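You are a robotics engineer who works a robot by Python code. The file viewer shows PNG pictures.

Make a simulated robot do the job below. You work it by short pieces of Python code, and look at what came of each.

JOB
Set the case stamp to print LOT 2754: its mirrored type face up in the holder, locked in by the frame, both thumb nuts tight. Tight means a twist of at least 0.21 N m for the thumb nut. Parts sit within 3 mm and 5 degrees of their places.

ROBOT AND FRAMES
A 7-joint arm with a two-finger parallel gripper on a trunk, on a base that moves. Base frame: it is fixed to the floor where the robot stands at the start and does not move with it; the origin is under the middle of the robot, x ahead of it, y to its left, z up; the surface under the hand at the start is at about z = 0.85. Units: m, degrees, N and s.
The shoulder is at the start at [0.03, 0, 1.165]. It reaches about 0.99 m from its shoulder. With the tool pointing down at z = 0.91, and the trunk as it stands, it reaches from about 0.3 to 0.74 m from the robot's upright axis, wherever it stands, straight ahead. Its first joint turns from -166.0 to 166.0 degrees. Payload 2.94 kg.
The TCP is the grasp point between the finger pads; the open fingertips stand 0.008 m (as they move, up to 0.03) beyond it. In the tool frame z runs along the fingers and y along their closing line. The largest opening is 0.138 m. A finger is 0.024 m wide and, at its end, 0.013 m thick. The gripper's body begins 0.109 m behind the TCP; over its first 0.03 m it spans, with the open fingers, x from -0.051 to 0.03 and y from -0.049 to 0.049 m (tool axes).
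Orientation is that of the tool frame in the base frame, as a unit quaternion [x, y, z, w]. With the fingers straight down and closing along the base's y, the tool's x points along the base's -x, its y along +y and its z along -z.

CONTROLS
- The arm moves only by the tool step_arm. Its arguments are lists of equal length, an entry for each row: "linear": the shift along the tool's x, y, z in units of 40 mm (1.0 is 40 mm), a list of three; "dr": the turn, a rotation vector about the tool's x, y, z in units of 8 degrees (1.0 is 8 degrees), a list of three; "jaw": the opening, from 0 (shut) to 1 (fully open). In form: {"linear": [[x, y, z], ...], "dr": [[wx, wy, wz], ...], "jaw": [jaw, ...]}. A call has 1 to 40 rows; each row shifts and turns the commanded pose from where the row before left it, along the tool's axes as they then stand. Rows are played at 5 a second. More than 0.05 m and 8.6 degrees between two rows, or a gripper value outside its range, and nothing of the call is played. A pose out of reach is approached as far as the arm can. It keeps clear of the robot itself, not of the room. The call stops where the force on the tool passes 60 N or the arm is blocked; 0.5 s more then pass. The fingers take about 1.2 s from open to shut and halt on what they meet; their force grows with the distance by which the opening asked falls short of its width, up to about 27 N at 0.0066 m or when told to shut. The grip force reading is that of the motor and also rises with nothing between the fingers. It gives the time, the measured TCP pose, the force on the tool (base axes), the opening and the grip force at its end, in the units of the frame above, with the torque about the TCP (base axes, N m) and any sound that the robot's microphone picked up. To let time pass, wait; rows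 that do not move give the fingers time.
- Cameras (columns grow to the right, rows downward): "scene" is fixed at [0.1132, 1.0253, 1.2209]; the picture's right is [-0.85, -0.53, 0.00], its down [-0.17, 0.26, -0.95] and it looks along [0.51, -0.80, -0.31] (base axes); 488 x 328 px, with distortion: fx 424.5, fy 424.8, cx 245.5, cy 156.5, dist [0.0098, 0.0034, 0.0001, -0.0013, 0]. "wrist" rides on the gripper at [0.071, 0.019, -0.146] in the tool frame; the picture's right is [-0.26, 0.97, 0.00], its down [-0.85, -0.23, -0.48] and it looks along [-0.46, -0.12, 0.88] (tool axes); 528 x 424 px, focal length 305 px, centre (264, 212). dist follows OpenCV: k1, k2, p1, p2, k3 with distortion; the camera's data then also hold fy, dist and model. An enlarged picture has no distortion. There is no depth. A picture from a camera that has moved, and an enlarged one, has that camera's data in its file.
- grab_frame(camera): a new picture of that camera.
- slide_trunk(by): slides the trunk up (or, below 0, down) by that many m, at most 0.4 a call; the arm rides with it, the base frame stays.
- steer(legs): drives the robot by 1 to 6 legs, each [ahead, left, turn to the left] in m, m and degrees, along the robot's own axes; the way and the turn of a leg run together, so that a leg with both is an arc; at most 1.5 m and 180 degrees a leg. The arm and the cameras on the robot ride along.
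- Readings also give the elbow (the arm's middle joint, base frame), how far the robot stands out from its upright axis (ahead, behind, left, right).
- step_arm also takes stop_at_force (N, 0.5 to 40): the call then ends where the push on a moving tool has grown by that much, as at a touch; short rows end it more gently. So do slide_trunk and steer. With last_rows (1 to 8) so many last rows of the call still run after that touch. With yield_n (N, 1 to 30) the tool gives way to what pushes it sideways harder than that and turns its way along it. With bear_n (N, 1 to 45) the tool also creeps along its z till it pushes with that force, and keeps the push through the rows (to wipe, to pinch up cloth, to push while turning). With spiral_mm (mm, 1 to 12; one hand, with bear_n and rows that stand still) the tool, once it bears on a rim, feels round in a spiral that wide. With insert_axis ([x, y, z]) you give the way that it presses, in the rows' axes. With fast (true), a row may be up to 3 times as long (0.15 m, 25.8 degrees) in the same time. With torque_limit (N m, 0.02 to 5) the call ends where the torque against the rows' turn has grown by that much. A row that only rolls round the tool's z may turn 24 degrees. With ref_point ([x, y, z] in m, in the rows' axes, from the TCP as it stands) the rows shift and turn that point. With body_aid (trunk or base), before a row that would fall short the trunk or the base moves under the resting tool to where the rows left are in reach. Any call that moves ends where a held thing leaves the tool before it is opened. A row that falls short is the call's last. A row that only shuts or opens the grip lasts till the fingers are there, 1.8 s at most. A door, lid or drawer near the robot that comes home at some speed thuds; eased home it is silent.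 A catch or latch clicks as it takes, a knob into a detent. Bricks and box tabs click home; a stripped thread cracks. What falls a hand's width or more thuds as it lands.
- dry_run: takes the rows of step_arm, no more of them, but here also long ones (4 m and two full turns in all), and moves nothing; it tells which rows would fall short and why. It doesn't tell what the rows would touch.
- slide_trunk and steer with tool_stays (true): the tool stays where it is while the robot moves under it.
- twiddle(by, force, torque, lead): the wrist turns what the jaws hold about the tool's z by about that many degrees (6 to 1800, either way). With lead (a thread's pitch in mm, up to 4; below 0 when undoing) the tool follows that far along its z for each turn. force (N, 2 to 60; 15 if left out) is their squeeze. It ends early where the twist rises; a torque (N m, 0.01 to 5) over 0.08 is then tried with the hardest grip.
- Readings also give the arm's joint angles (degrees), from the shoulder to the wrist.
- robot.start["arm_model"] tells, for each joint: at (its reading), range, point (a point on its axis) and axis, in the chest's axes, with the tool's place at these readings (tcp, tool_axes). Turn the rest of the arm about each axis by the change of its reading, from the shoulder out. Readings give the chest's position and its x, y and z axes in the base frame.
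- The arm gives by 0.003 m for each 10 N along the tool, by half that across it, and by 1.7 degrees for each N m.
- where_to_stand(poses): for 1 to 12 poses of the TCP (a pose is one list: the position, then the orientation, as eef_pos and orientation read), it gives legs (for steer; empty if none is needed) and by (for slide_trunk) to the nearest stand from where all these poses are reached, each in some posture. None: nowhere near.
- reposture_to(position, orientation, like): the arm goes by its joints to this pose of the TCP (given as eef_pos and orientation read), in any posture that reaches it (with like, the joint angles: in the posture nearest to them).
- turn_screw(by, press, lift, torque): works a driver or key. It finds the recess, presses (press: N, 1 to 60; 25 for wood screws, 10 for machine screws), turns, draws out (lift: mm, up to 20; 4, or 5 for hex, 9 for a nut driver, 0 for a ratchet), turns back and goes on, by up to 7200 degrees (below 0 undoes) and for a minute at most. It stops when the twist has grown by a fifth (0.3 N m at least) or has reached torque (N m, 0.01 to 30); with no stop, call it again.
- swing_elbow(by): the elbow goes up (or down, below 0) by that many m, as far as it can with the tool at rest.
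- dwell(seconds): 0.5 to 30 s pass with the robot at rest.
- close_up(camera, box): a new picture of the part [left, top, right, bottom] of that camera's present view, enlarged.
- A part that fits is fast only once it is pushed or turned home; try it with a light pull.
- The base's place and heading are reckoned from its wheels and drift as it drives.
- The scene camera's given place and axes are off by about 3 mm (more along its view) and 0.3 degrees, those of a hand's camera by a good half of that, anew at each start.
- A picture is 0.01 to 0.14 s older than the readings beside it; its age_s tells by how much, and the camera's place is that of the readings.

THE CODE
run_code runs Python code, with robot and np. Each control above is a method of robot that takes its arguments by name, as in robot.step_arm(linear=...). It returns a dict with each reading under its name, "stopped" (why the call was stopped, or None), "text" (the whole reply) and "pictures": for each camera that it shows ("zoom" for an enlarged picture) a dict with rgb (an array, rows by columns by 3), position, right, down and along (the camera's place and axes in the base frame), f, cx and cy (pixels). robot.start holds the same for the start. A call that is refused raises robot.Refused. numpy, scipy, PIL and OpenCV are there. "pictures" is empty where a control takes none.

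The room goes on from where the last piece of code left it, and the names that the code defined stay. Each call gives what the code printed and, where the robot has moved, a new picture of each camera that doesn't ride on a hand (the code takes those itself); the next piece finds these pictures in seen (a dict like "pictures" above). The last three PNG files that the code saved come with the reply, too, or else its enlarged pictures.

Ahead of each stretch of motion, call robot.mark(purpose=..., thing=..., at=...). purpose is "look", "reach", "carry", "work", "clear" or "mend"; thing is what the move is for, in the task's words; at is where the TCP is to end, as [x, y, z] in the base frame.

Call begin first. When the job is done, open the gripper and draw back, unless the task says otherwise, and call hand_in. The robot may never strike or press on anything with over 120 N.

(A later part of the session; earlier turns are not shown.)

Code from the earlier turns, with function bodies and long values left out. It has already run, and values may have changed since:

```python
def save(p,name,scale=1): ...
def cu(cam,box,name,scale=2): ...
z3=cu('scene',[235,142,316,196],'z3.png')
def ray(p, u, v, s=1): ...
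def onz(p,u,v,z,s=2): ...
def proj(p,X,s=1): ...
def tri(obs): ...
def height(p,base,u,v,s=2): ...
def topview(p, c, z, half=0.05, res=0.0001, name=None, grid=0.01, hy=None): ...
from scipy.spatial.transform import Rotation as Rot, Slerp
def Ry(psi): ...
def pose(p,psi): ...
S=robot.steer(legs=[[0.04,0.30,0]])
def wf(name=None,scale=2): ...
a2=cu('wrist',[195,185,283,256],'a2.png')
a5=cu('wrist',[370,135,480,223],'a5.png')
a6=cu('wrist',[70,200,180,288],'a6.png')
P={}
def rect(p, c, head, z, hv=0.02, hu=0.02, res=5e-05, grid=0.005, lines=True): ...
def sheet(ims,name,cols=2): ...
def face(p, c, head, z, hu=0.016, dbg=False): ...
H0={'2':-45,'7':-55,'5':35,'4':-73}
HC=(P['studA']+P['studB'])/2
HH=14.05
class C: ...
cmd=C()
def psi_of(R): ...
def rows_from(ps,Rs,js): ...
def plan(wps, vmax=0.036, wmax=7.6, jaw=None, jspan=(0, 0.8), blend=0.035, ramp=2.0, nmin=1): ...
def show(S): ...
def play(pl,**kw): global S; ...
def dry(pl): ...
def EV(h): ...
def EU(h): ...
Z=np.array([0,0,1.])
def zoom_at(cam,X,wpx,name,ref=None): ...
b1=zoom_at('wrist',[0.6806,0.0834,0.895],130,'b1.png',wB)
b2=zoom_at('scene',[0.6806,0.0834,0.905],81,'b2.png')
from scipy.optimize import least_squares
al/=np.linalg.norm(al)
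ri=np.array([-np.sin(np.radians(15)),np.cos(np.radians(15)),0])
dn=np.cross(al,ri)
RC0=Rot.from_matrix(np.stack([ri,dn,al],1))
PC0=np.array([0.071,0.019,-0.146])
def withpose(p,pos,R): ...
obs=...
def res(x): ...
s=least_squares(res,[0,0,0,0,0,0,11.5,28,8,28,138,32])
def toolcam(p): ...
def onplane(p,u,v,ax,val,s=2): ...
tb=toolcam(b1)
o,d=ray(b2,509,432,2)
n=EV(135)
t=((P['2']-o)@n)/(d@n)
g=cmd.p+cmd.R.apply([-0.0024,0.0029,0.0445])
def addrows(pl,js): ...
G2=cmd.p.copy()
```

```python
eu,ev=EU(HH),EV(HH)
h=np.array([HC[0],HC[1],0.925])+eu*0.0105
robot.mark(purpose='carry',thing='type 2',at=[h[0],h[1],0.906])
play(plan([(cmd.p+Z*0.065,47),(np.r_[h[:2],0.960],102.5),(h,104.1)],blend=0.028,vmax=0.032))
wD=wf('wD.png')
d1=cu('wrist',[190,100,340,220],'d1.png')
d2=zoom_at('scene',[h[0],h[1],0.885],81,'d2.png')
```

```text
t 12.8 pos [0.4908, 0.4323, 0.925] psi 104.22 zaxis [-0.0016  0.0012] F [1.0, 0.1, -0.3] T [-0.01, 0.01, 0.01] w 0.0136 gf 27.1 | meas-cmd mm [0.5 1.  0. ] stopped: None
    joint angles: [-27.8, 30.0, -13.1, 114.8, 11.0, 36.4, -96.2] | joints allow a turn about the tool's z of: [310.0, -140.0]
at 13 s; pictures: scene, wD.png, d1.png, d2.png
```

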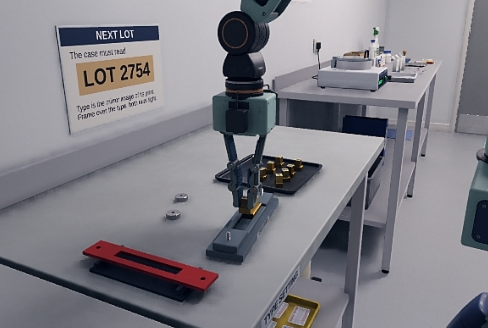

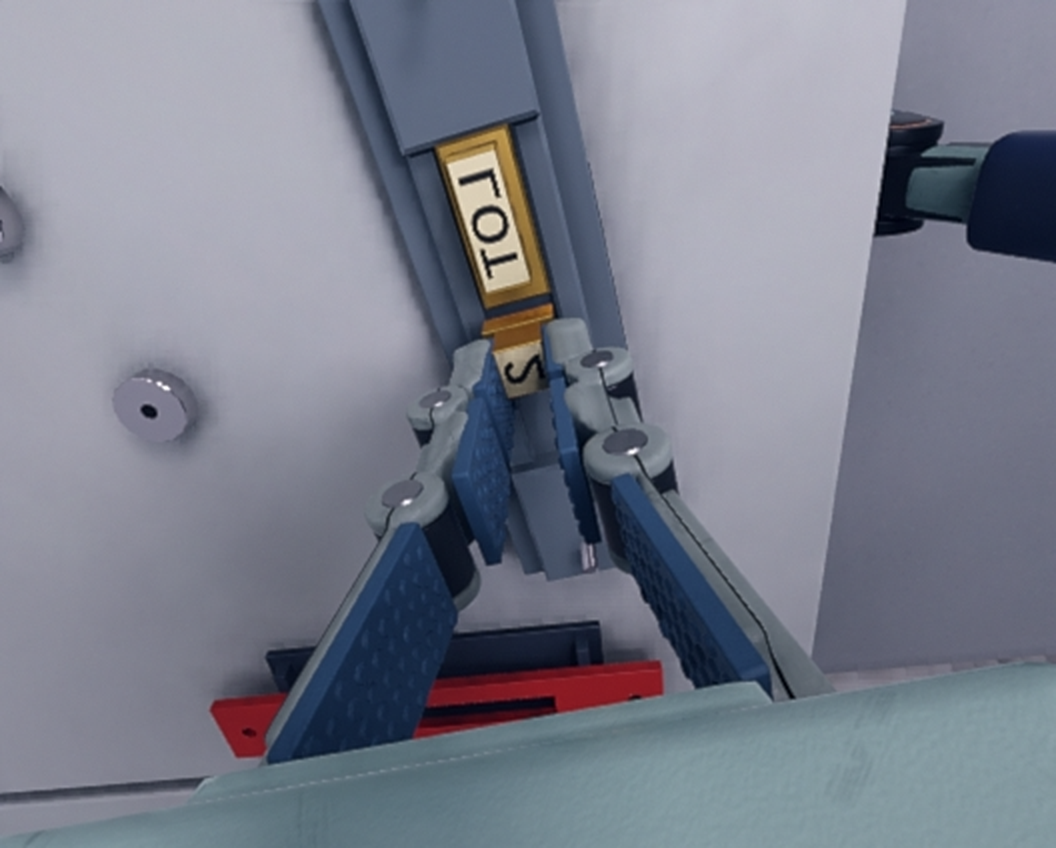

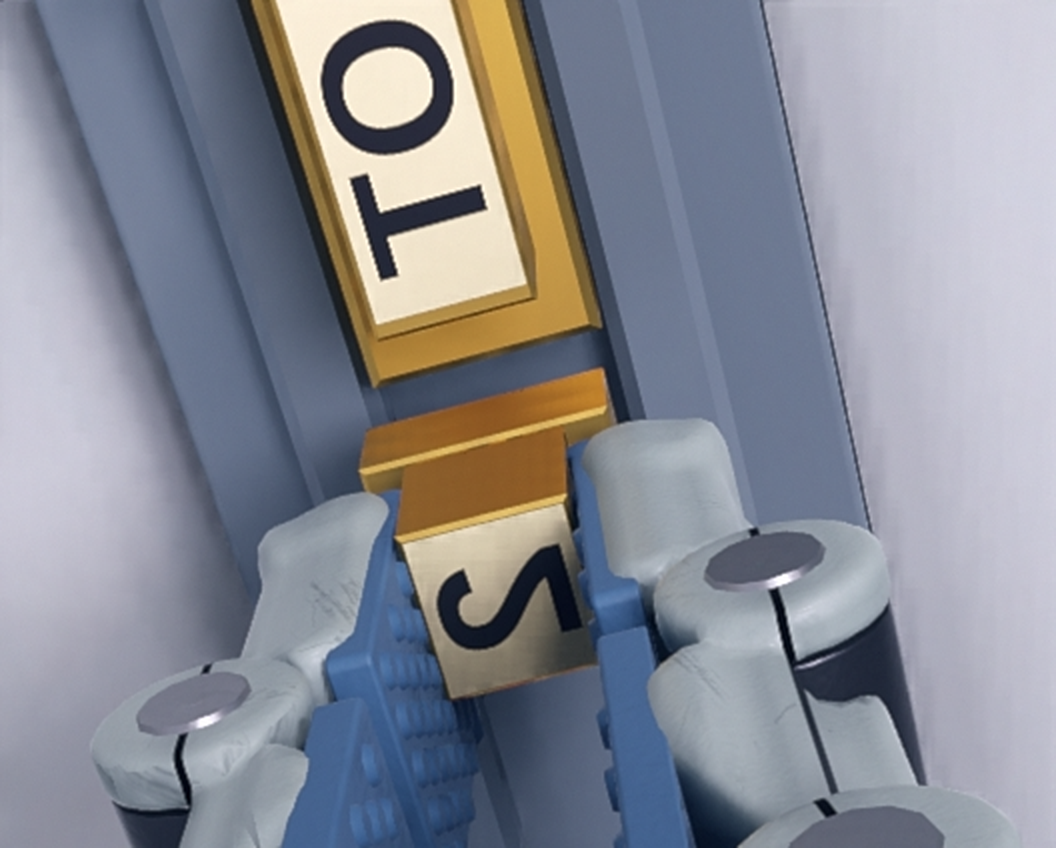

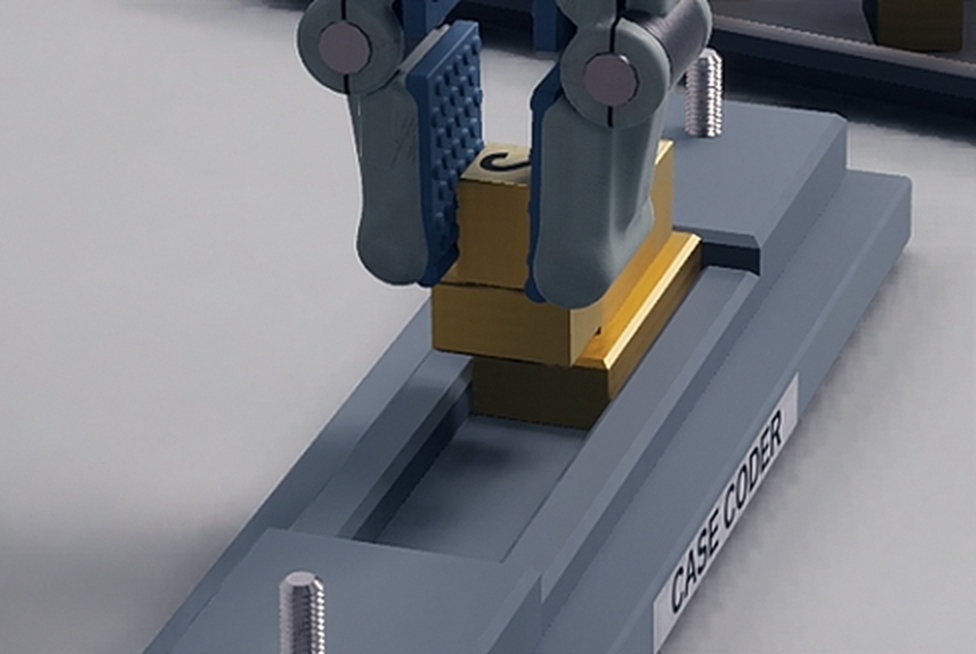

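```python
R90=Ry(90)
def tv(p): return withpose(p,R90.apply(PC0),R90*RC0)   # hand frame: x=v (across), y=u (along), z up, origin TCP
d3=cu('wrist',[180,35,340,163],'d3.png')
def pair(p,a,b,width):
    # two picture points a known level distance apart -> midpoint, heading
    q=tv(p); z0=-0.04; A=onz(q,*a,z0);B=onz(q,*b,z0); k=width/np.linalg.norm(A-B); z=q['position'][2]+(z0-q['position'][2])*k
    A=onz(q,*a,z);B=onz(q,*b,z); return np.round((A+B)*500,2), round(np.degrees(np.arctan2((A-B)[1],(A-B)[0])),2)
print('LOT foot top',pair(d1,(373,387),(603,326),0.022))
print('2 foot top',pair(d1,(360,471),(608,404),0.022))
print('2 foot bottom',pair(d1,(367,432),(603,368),0.022))
print('2 top',pair(d1,(396,537),(566,493),0.014))
for z in (-0.032,-0.034): print(face(tv(d3),[0,-0.045],0,z,hu=0.03))
for z in (-0.013,-0.014,-0.015): print(z,onz(tv(d1),481,515,z)*1000,onz(tv(d1),484,437.5,z-0.018)*1000,onz(tv(d1),485,400,z-0.0295)*1000)
# scene: LOT heights and the held foot
o=P['footTt']
print([height(d2,o,473,v) for v in (355,414)])
def onu(p,u,v,uu):
    o,d=ray(p,u,v,2); t=((HC+eu*uu-o)@eu)/(d@eu); X=o+t*d; return np.round([(X-HC)@ev*1000,X[2]*1000],2)
print('LOT foot',onu(d2,473,414,-0.0068),onu(d2,609,371,-0.0068))
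for uu in (0.012,0.014): print('held',uu,onu(d2,433,348,uu),onu(d2,570,366,uu),onu(d2,432,286,uu),onu(d2,458,179,uu))
sheet([rect(tv(d1),[0,-0.012],0,-0.044,0.025,0.025,0.0001),rect(tv(d1),[0,-0.012],0,-0.052,0.025,0.025,0.0001),rect(tv(d1),[0,-0.012],0,-0.057,0.025,0.025,0.0001),rect(tv(d1),[0,-0.012],0,-0.014,0.025,0.025,0.0001)],'r.png')
```

```text
LOT foot top (array([ -0.62, -14.62, -46.95]), np.float64(0.18))
2 foot top (array([ -0.09, -13.09, -29.13]), np.float64(0.72))
2 foot bottom (array([  0.02, -12.95, -39.71]), np.float64(0.65))
2 top (array([  0.17, -12.  , -13.92]), np.float64(0.36))
(array([-0.0002, -0.0423, -0.032 ]), np.float64(0.18051682088848178), np.float64(36.26395753473415), np.float64(13.163041163240676))
(array([-0.   , -0.042, -0.034]), np.float64(0.18772952684380187), np.float64(36.665333604082704), np.float64(13.30908650796258))
-0.013 [  0.019  -12.3438 -13.    ] [  0.0241 -12.4756 -31.    ] [  0.2221 -12.0812 -42.5   ]
-0.014 [  0.1387 -11.9749 -14.    ] [  0.1316 -12.1449 -32.    ] [  0.3241 -11.7686 -43.5   ]
-0.015 [  0.2583 -11.606  -15.    ] [  0.239  -11.8143 -33.    ] [  0.4261 -11.456  -44.5   ]
[np.float64(0.8737013090185989), np.float64(0.8635723273788269)]
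LOT foot [  9.97 863.72] [-12.18 874.45]
held 0.012 [  9.98 883.58] [-11.8  883.86] [ 10.09 893.85] [  5.88 911.98]
held 0.014 [  9.29 884.59] [-12.43 884.87] [  9.4  894.83] [  5.2 912.9]
at 13 s; pictures: d3.png, r.png
```

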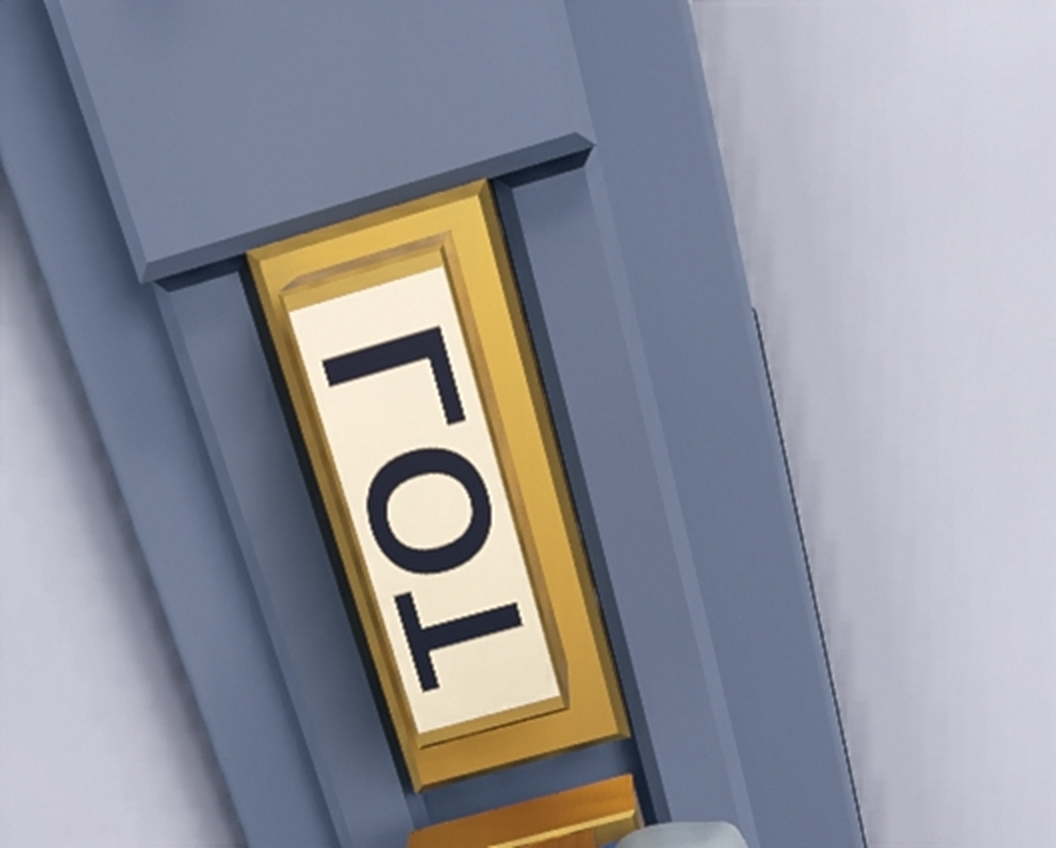

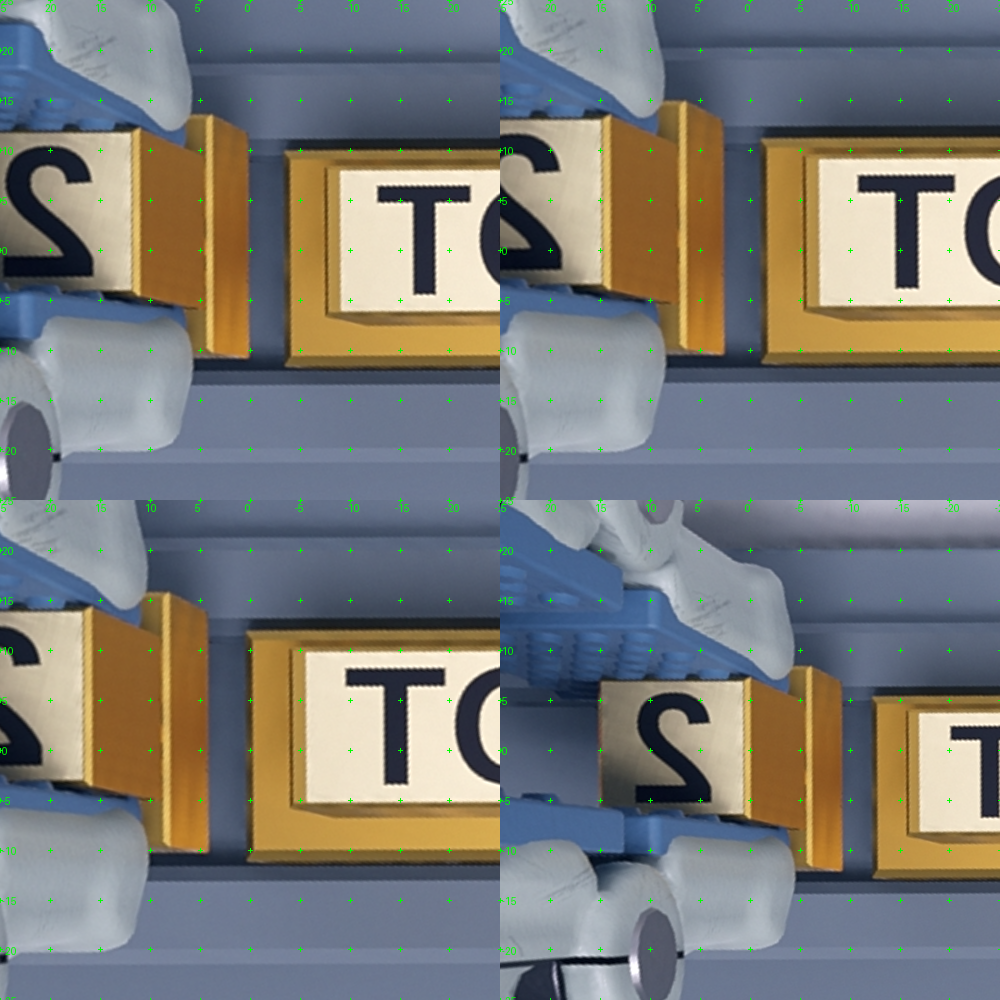

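```python
def steps(dl,jaw=None):
    # dl: rows of (dv,du,dz[,dpsi]) in mm/deg in the holder's axes
    p=cmd.p.copy();R=cmd.R;ps=[];Rs=[]
    for d in dl:
        p=p+(ev*d[0]+eu*d[1]+Z*d[2])/1000
        if len(d)>3: R=Rot.from_euler('z',d[3],degrees=True)*R
        ps.append(p);Rs.append(R)
    js=[cmd.j]*len(dl) if jaw is None else [j/0.138 for j in jaw]
    return ps,Rs,js
robot.mark(purpose='carry',thing='type 2',at=(cmd.p-Z*0.0195).tolist())
play(steps([(-0.2,0.3,-3,-0.2),(-0.2,0.2,-4,-0.2),(0,0,-3.5),(0,0,-2.5)]+[(0,0,-1.5)]*3+[(0,0,-1.0),(0,0,-0.6)]),stop_at_force=4)
e1=cu('wrist',[190,100,340,220],'e1.png')
e2=zoom_at('scene',[h[0],h[1],0.885],81,'e2.png')
```

```text
t 14.9 pos [0.4892, 0.4325, 0.907] psi 104.13 zaxis [ 0.0016 -0.0012] F [2.9, 0.6, -0.1] T [-0.02, -0.08, 0.02] w 0.0136 gf 26.8 | meas-cmd mm [-0.6  0.8  1.1] stopped: None
    joint angles: [-28.4, 32.1, -13.6, 115.4, 12.7, 33.6, -97.4] | joints allow a turn about the tool's z of: [310.0, -140.0]
at 15 s; pictures: scene, e1.png, e2.png
```

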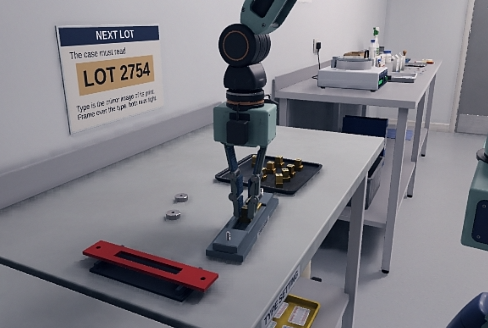

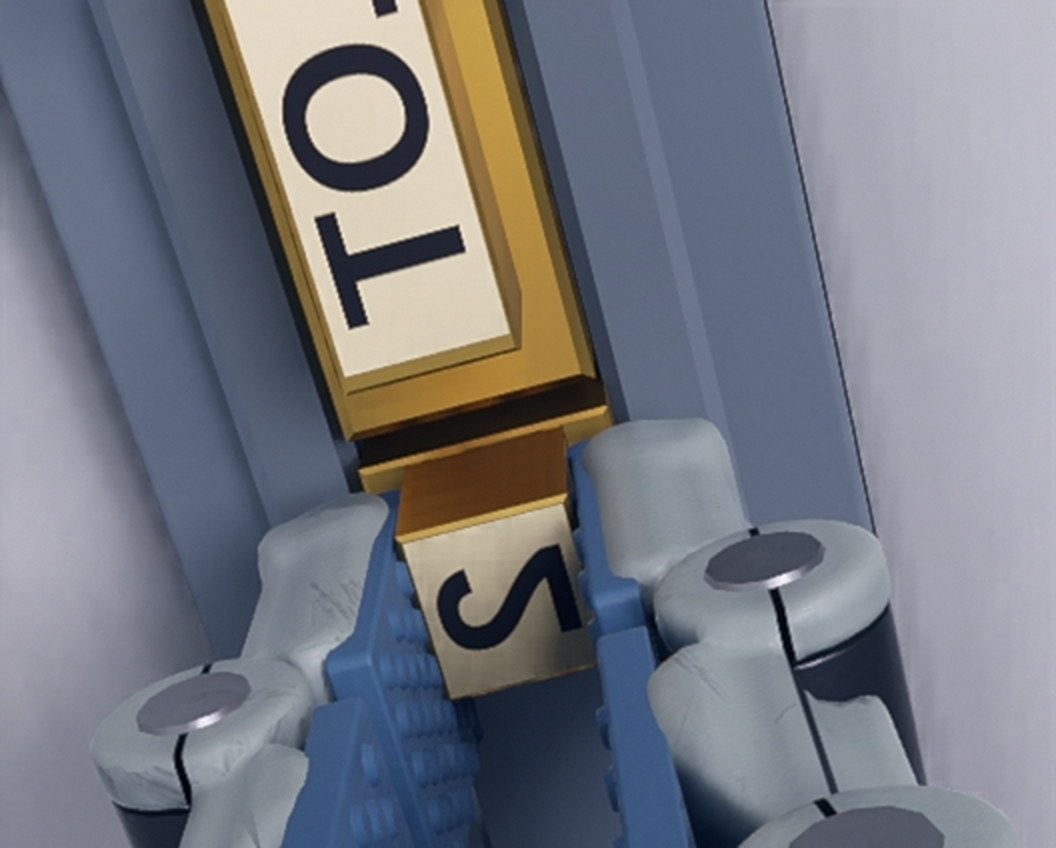

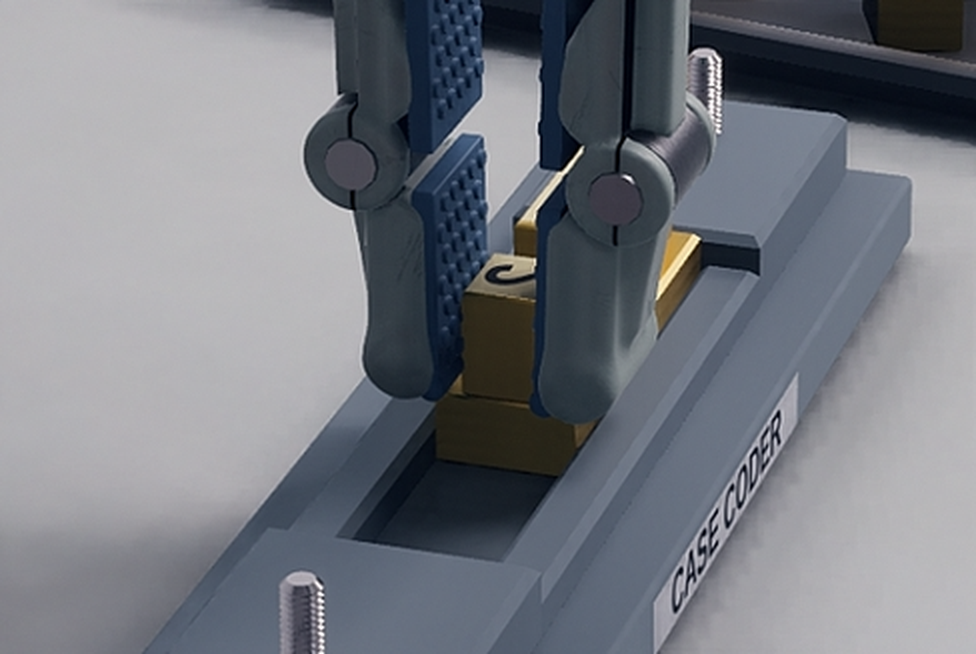

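```python
print('LOT foot top',pair(e1,(350,440),(597,376),0.022), onz(tv(e1),473.5,408,-0.030)*1000)
print([onu(e2,437,458,uu) for uu in (0.011,0.012)])
robot.mark(purpose='carry',thing='type 2',at=(cmd.p-eu*0.0028-Z*0.0008).tolist())
play(steps([(0.3,-0.7,0),(0.3,-0.8,0),(0,-0.6,-0.2),(0,-0.4,-0.3),(0,-0.3,-0.3),(0,0,0),(0,0,0),(0,0,0)]),stop_at_force=6)
e1=cu('wrist',[190,100,340,220],'e1.png')
e2=zoom_at('scene',[h[0],h[1],0.885],81,'e2.png')
```

```text
LOT foot top (array([  0.33, -15.07, -31.56]), np.float64(0.0)) [  0.0798 -15.5624 -30.    ]
[array([  9.78, 864.68]), array([  9.43, 865.21])]
t 16.7 pos [0.4913, 0.4298, 0.9066] psi 103.65 zaxis [0. 0.] F [-1.7, 1.4, 0.6] T [0.02, 0.05, 0.03] w 0.0136 gf 27.4 | meas-cmd mm [0.2 0.7 1.5] stopped: None
    mean force: [-1.24, 1.33, 0.27] | joint angles: [-27.8, 32.3, -13.4, 115.1, 12.9, 33.9, -97.6] | joints allow a turn about the tool's z of: [310.0, -140.0]
at 17 s; pictures: scene, e1.png, e2.png
```

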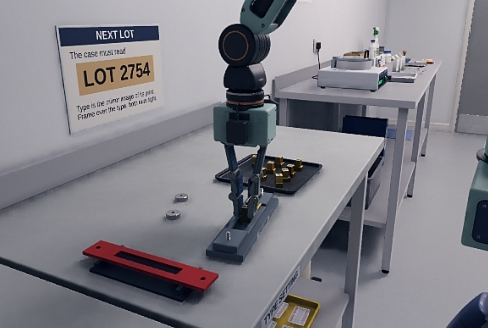

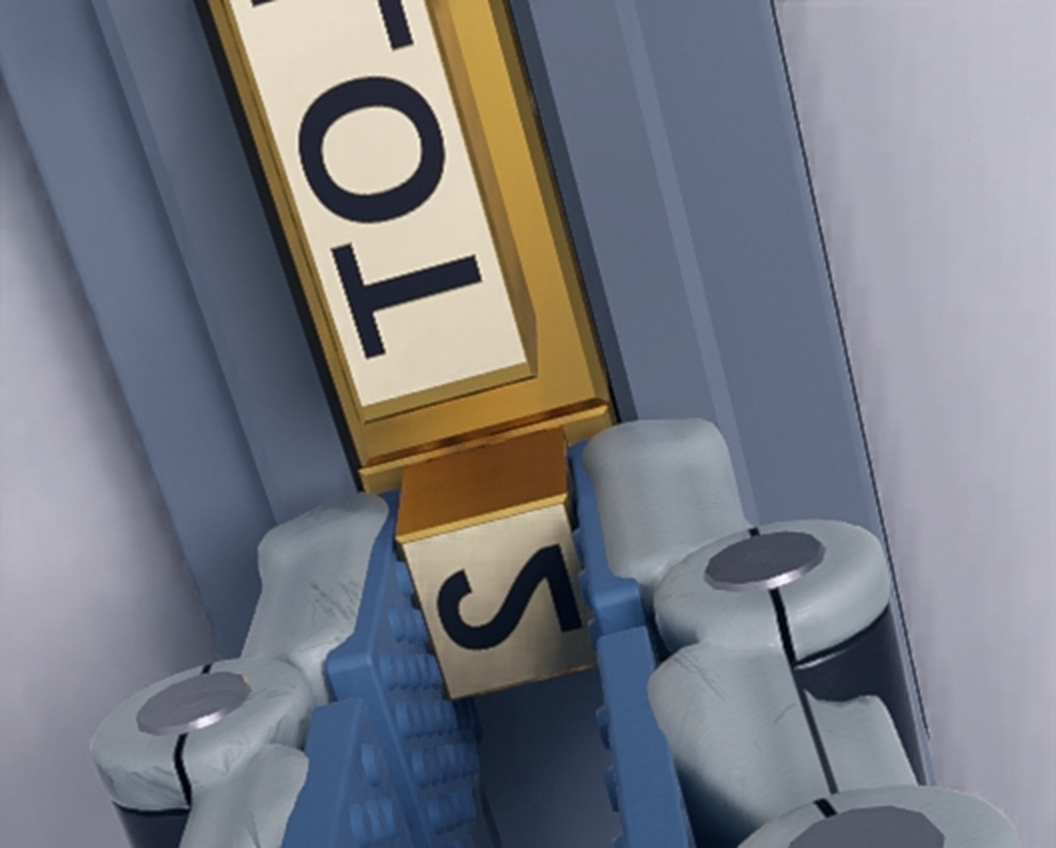

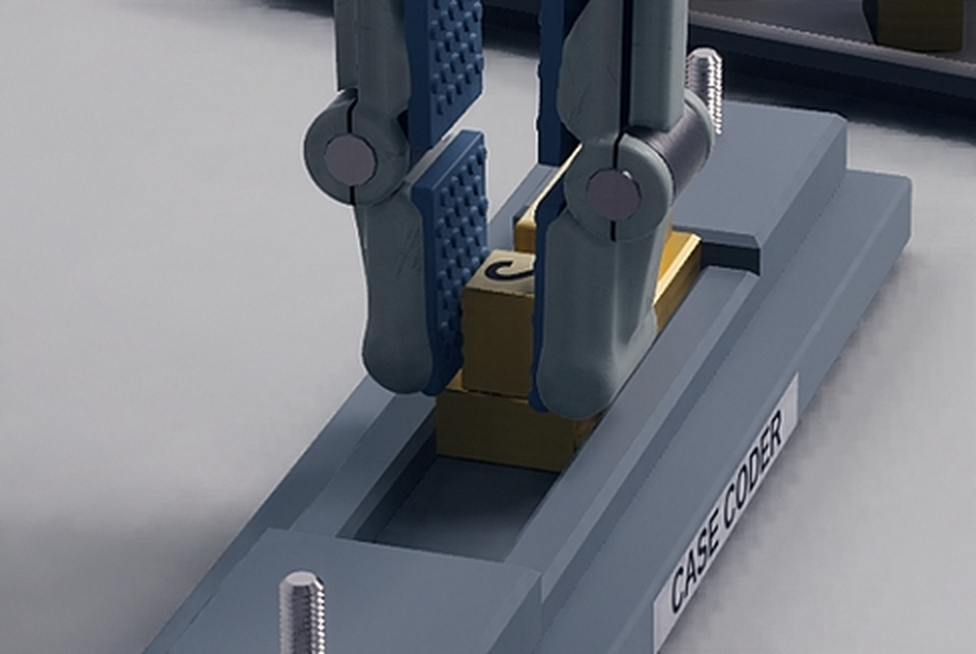

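```python
print(onu(e2,437,454,0.009))
robot.mark(purpose='carry',thing='type 2',at=(cmd.p-Z*0.0008).tolist())
play(steps([(-0.1,0,-0.5),(0,0,-0.3),(0,0,0),(0,0,0)]))
SET2=cmd.p.copy(); print(SET2,(SET2-HC)@ev,(SET2-HC)@eu,G2)
```

```text
[ 10.47 864.29]
t 17.6 pos [0.4912, 0.4298, 0.9066] psi 103.65 zaxis [0.0028 0.0003] F [-0.5, 1.0, 2.8] T [0.02, 0.01, -0.03] w 0.0136 gf 27.1 | meas-cmd mm [0.2 0.7 2.3] stopped: None
    mean force: [-1.4, 0.77, 2.67] | joint angles: [-27.9, 32.3, -13.4, 115.2, 12.9, 33.8, -97.5] | joints allow a turn about the tool's z of: [310.0, -140.0]
[0.491  0.4291 0.9043] 9.999999999996294e-05 0.008200000000000061 [0.6838 0.0907 0.8955]
at 18 s; pictures: scene
```

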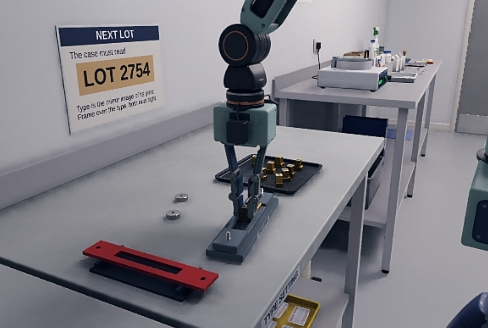

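```python
def release_and_go(wps,w_open,w_end,**kw):
    cmd_j=cmd.j; cmd.j=w_open/0.138
    ps,Rs,js=plan(wps,jaw=w_end,jspan=(0.25,0.8),**kw); cmd.j=cmd_j
    return [cmd.p.copy()]+ps,[cmd.R]+Rs,[w_open/0.138]+js
robot.mark(purpose='clear',thing='type 2',at=cmd.p.tolist())
play(steps([(0,0,0)],jaw=[0.024]))
g=np.array([0.5335-0.001,0.2197+0.003,0.922])+0.005*EU(H0['7']); ps7=H0['7']+90
robot.mark(purpose='reach',thing='type 7',at=[g[0],g[1],0.896])
play(plan([(cmd.p+Z*0.048,None),(g+Z*0.03,ps7),(g,ps7)],jaw=0.024,blend=0.022,vmax=0.032))
wE=wf('wE.png')
f1=cu('wrist',[190,100,340,220],'f1.png')
f2=zoom_at('scene',[h[0],h[1],0.885],81,'f2.png')
for z in (-0.039,-0.041): print(face(tv(f1),[0,-0.005],0,z))
```

```text
t 18.2 pos [0.4916, 0.4297, 0.9054] psi 103.65 zaxis [0.0028 0.0003] F [0.0, -0.3, -0.1] T [0.01, -0.02, 0.01] w 0.0239 gf 0.0 | meas-cmd mm [0.6 0.6 1.1] stopped: None
    mean force: [-0.48, 0.33, 0.73] | joint angles: [-27.8, 32.5, -13.3, 115.2, 13.0, 33.5, -97.6] | joints allow a turn about the tool's z of: [310.0, -140.0]
t 21.3 pos [0.5367, 0.2265, 0.9228] psi 36.00 zaxis [0.0057 0.0019] F [0.4, 0.2, 0.2] T [0.02, 0.02, 0.01] w 0.0239 gf 0.1 | meas-cmd mm [0.1 0.9 0.8] stopped: None
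    joint angles: [-14.6, 37.0, -30.8, 108.4, 27.6, 41.9, -67.6] | joints allow a turn about the tool's z of: [270.0, -180.0]
(array([ 0.001 , -0.0056, -0.039 ]), np.float64(0.042290778567792654), np.float64(14.153496766006866), np.float64(13.13771156711086))
(array([ 0.0012, -0.0049, -0.041 ]), np.float64(0.05674616683623148), np.float64(14.302480906165869), np.float64(13.270071306951014))
at 21 s; pictures: scene, wE.png, f1.png, f2.png
```

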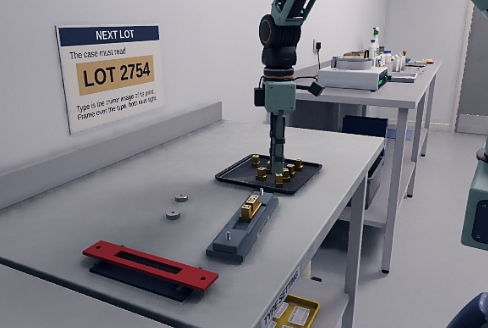

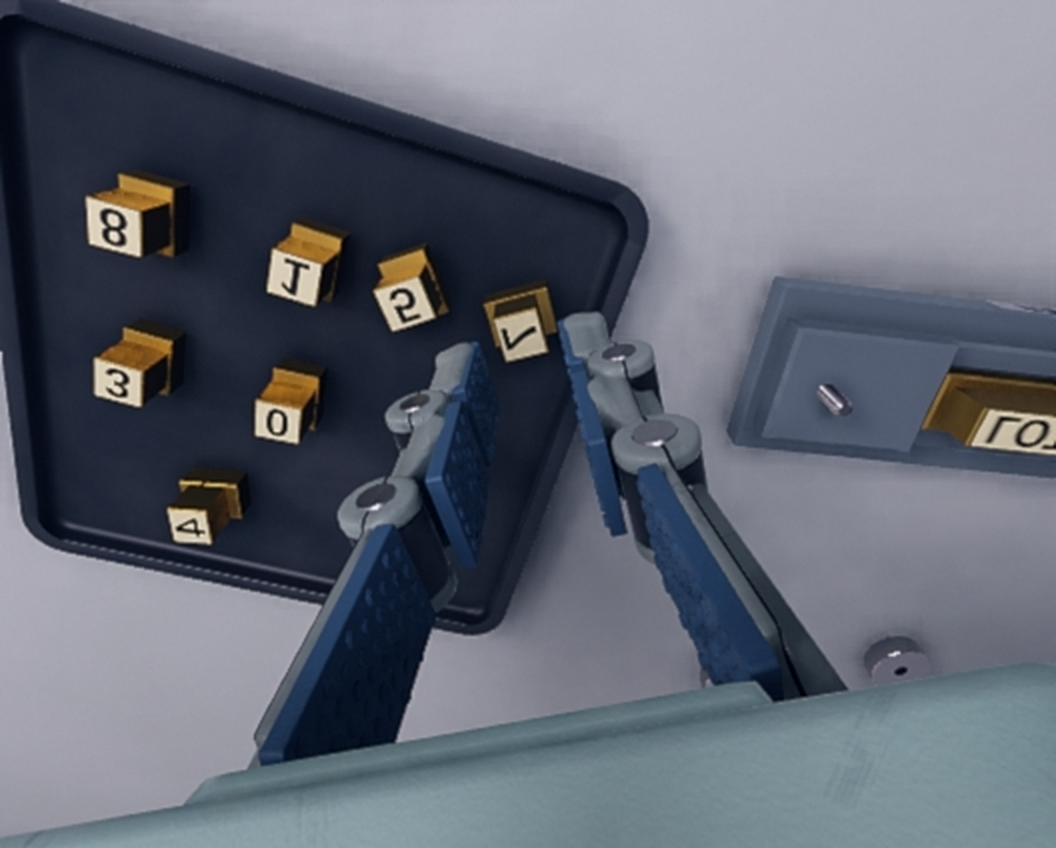

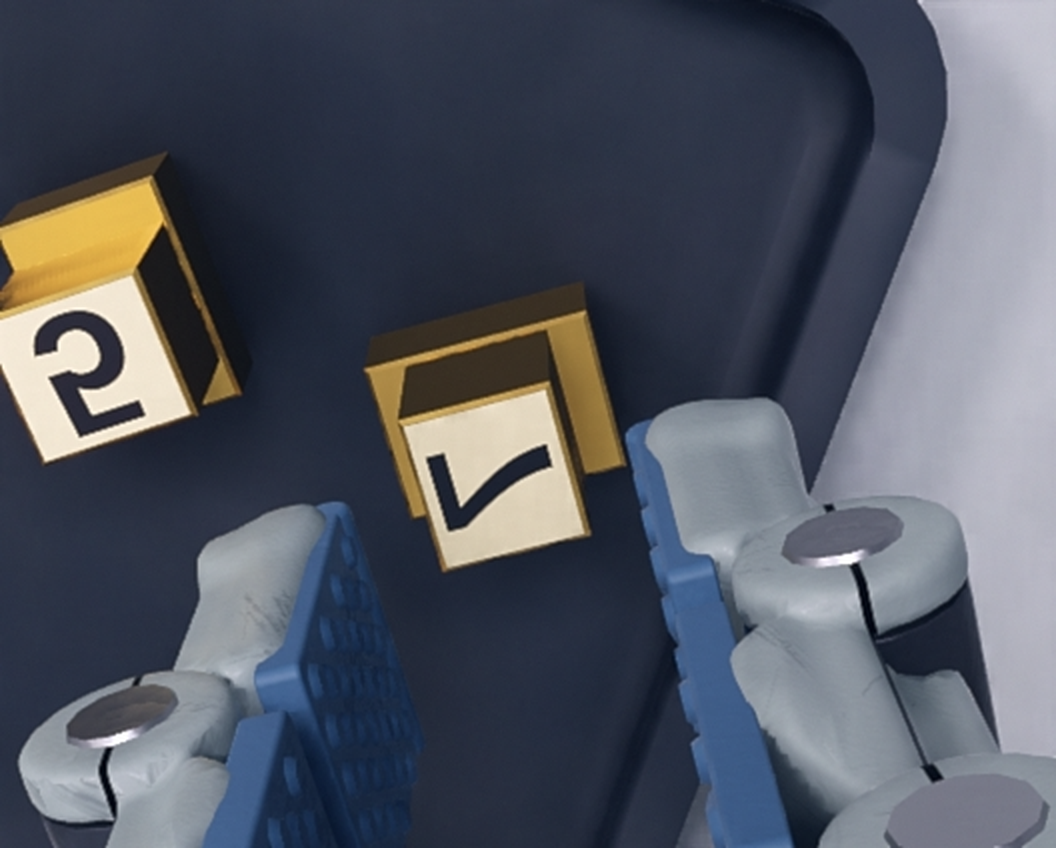

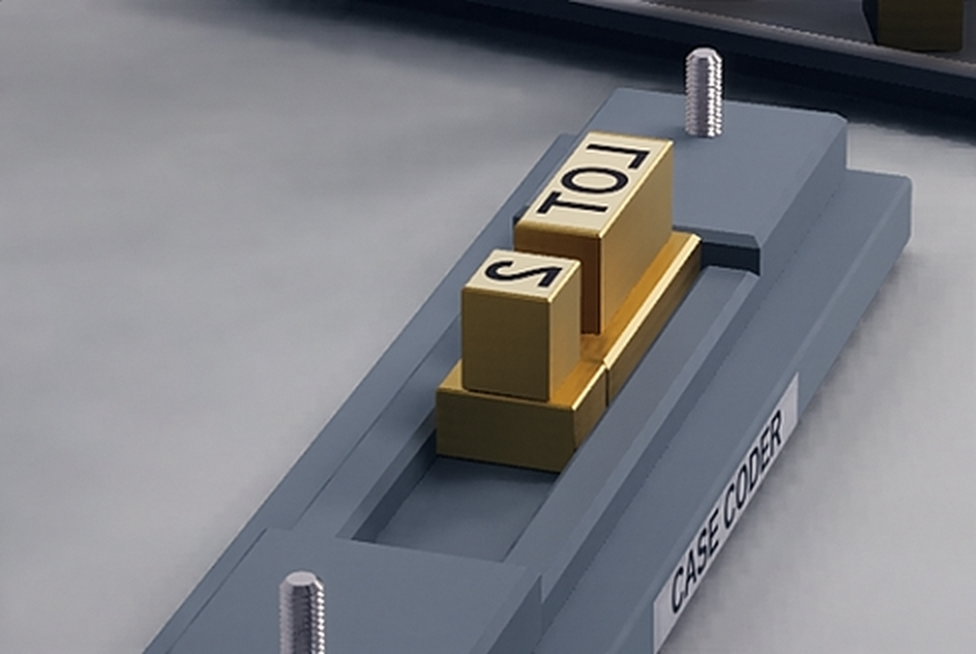

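```python
def hand(dv,du,dz): return cmd.R.apply([-du/1000,-dv/1000,-dz/1000])
g=cmd.p+hand(1.0,0.4,-26)
robot.mark(purpose='reach',thing='type 7',at=g.tolist())
play(addrows(plan([(g,None)],vmax=0.012),[0.018,0.0]))
G7=cmd.p.copy()
c1=cu('wrist',[190,100,340,220],'c1.png')
```

```text
t 23.5 pos [0.5369, 0.226, 0.8977] psi 35.89 zaxis [0.0032 0.0031] F [0.4, 0.6, 0.5] T [-0.01, 0.0, 0.02] w 0.0139 gf 26.6 | meas-cmd mm [-0.6  1.   1.7] stopped: None
    mean force: [0.04, 0.31, -0.02] | joint angles: [-12.9, 39.8, -28.6, 108.4, 29.3, 39.0, -68.9] | joints allow a turn about the tool's z of: [270.0, -180.0]
at 24 s; pictures: scene, c1.png
```

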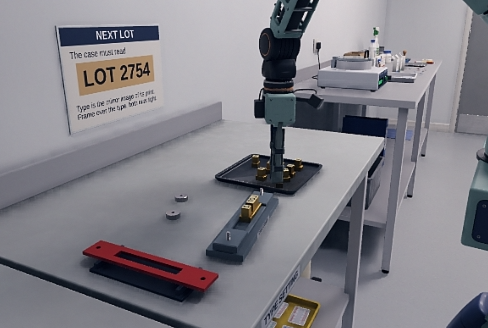

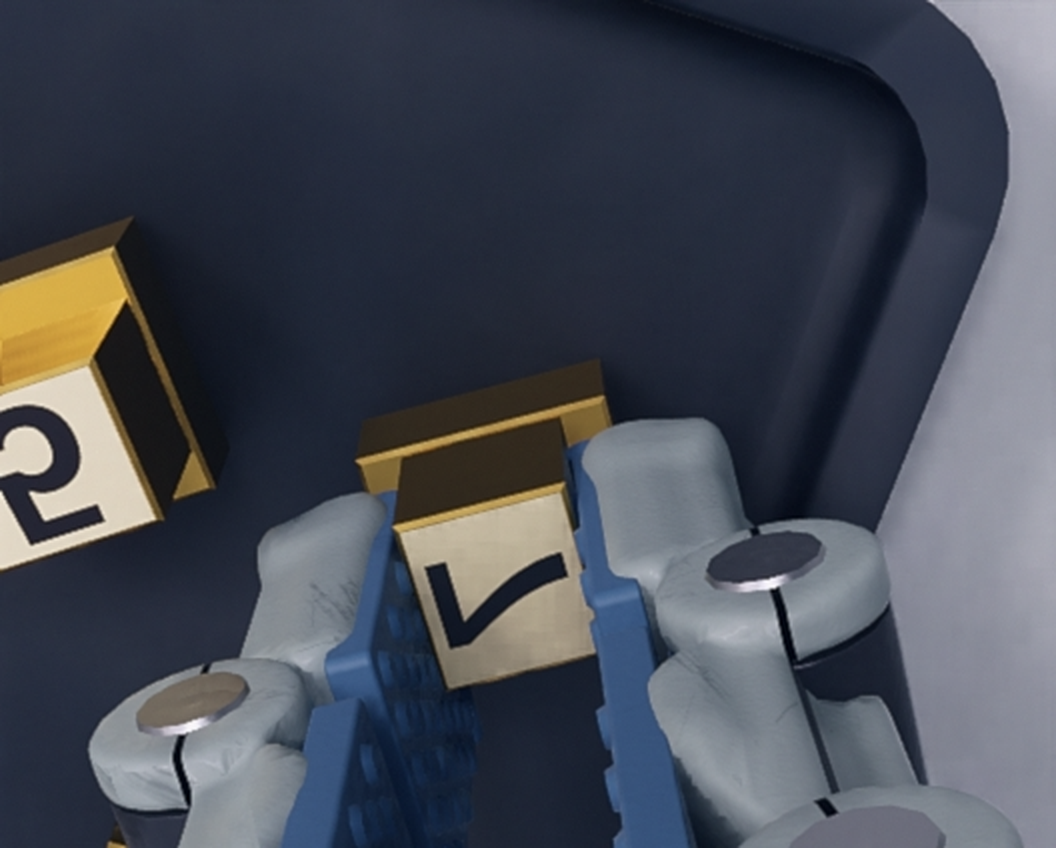

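```python
def H(v,u,z): return np.r_[(HC+ev*v/1000+eu*u/1000)[:2],z]
robot.mark(purpose='carry',thing='type 7',at=H(0,24.8,0.9052).tolist())
play(plan([(cmd.p+Z*0.062,None),(H(0,30,0.965),103.7),(H(-0.1,27.0,0.9155),103.7)],blend=0.022,vmax=0.028,ramp=3))
d1=cu('wrist',[190,100,340,220],'d1.png')
d2=zoom_at('scene',[h[0],h[1],0.885],81,'d2.png')
sheet([rect(tv(d1),[0,-0.012],0,-0.040,0.02,0.025,0.00005)],'r.png',1)
```

```text
t 27.2 pos [0.4869, 0.4486, 0.9154] psi 103.81 zaxis [-0.0028 -0.0003] F [-0.3, -0.8, -1.1] T [-0.03, 0.01, -0.02] w 0.0139 gf 27.1 | meas-cmd mm [ 0.7  1.3 -0.1] stopped: None
    joint angles: [-31.1, 31.6, -14.3, 114.5, 12.9, 35.5, -95.0] | joints allow a turn about the tool's z of: [310.0, -140.0]
at 27 s; pictures: scene, d1.png, d2.png, r.png
```

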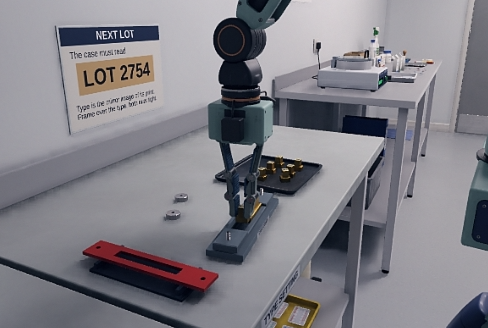

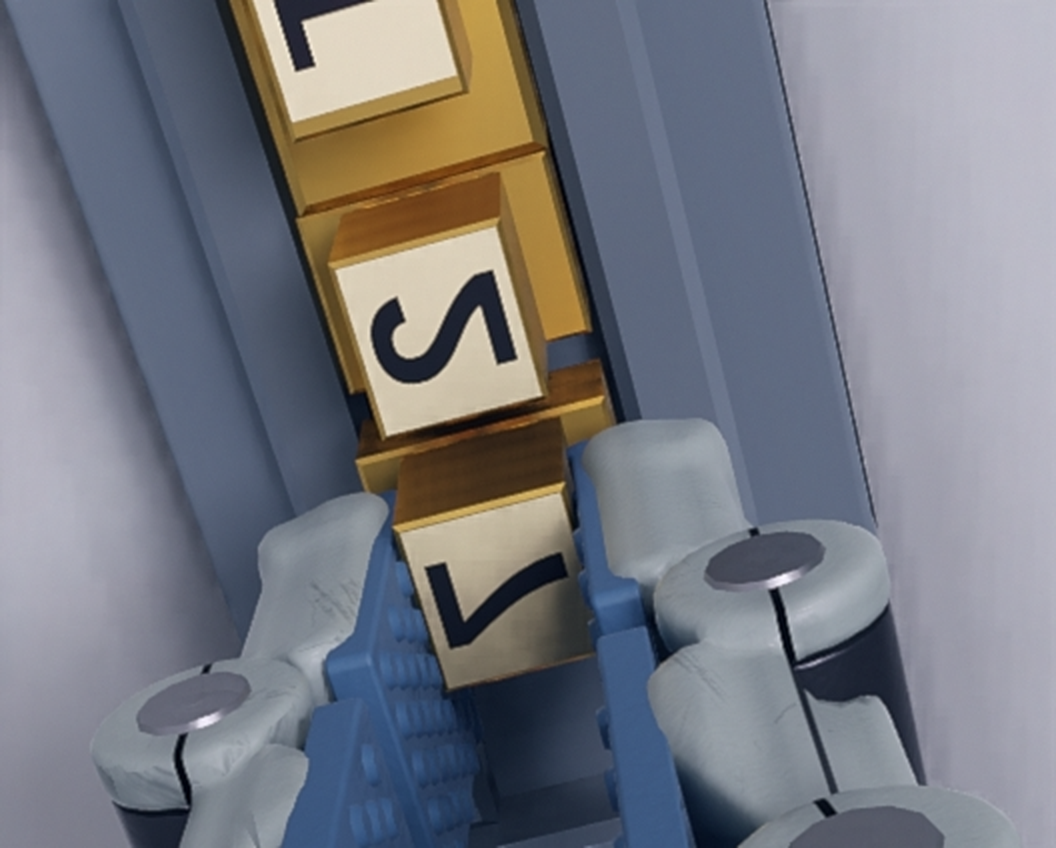

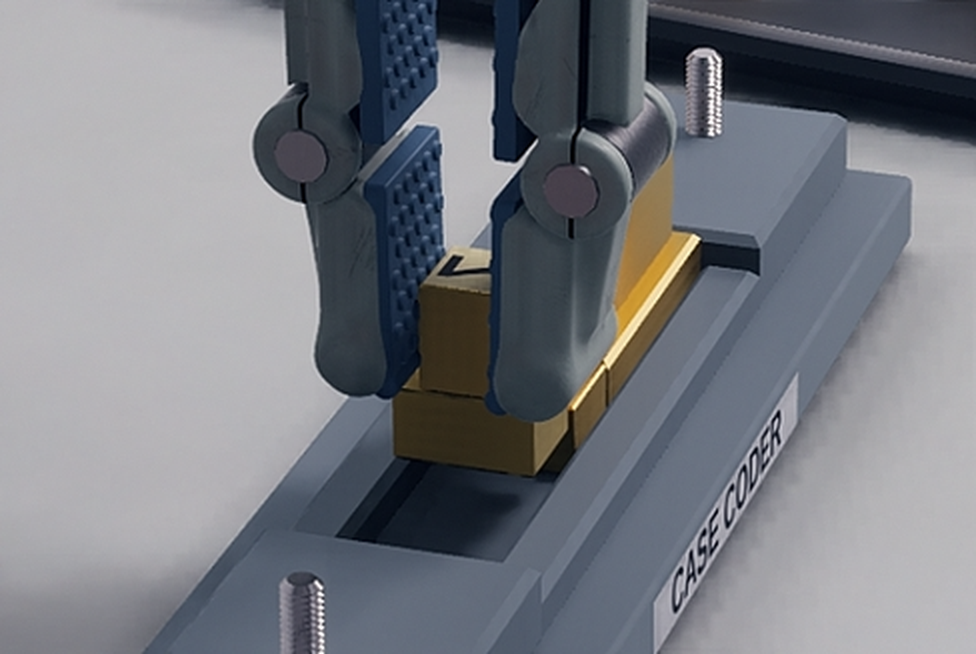

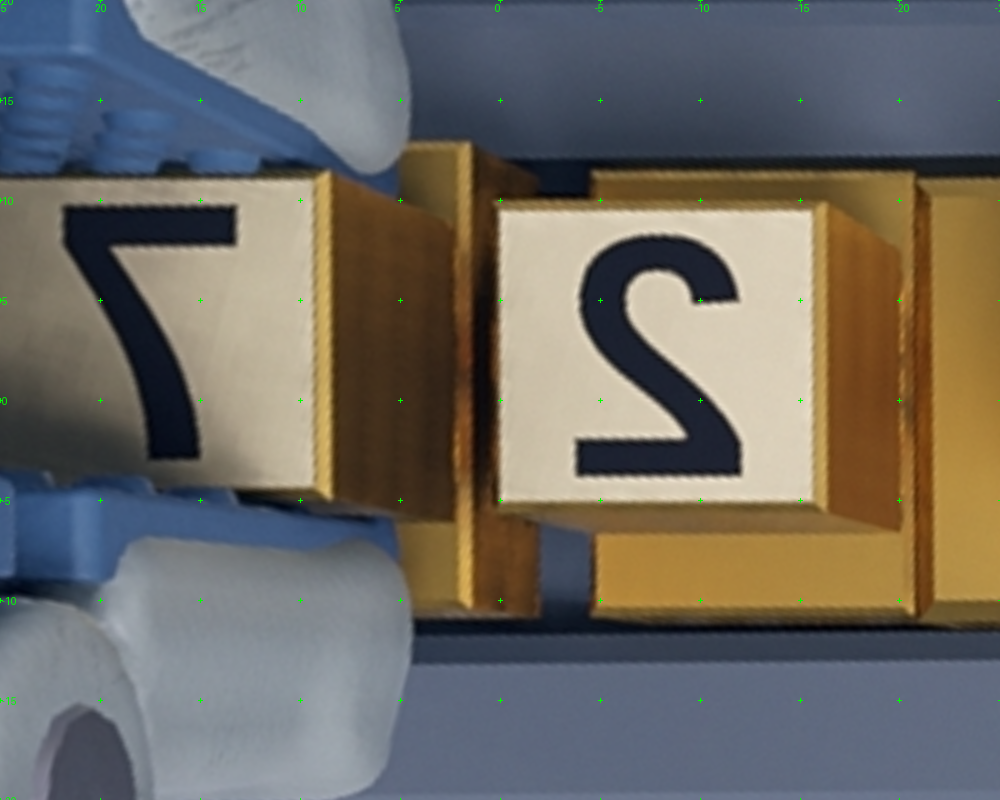

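```python
robot.mark(purpose='carry',thing='type 7',at=(cmd.p-eu*0.0028-Z*0.010).tolist())
play(steps([(0,0,-2),(0,-0.2,-2),(0,-0.2,-1.5),(0,-0.3,-1.5),(0,-0.4,-1.3),(0,-0.5,-0.8),(0,-0.5,-0.3),(0,-0.4,-0.3),(0,-0.3,-0.3),(0,0,0),(0,0,0),(0,0,0)]),stop_at_force=6)
e1=cu('wrist',[190,100,340,220],'e1.png')
e2=zoom_at('scene',[h[0],h[1],0.885],81,'e2.png')
sheet([rect(tv(e1),[0,-0.012],0,-0.030,0.02,0.025,0.00005)],'r.png',1)
```

```text
t 29.7 pos [0.4866, 0.4474, 0.908] psi 103.81 zaxis [-0.0031  0.0025] F [-1.8, 2.3, 0.3] T [0.06, 0.01, 0.02] w 0.0139 gf 26.9 | meas-cmd mm [-0.3  2.8  2.5] stopped: None
    mean force: [-0.85, 2.18, 0.65] | joint angles: [-30.1, 32.5, -13.6, 114.8, 13.3, 34.3, -95.9] | joints allow a turn about the tool's z of: [310.0, -140.0]
at 30 s; pictures: scene, e1.png, e2.png, r.png
```

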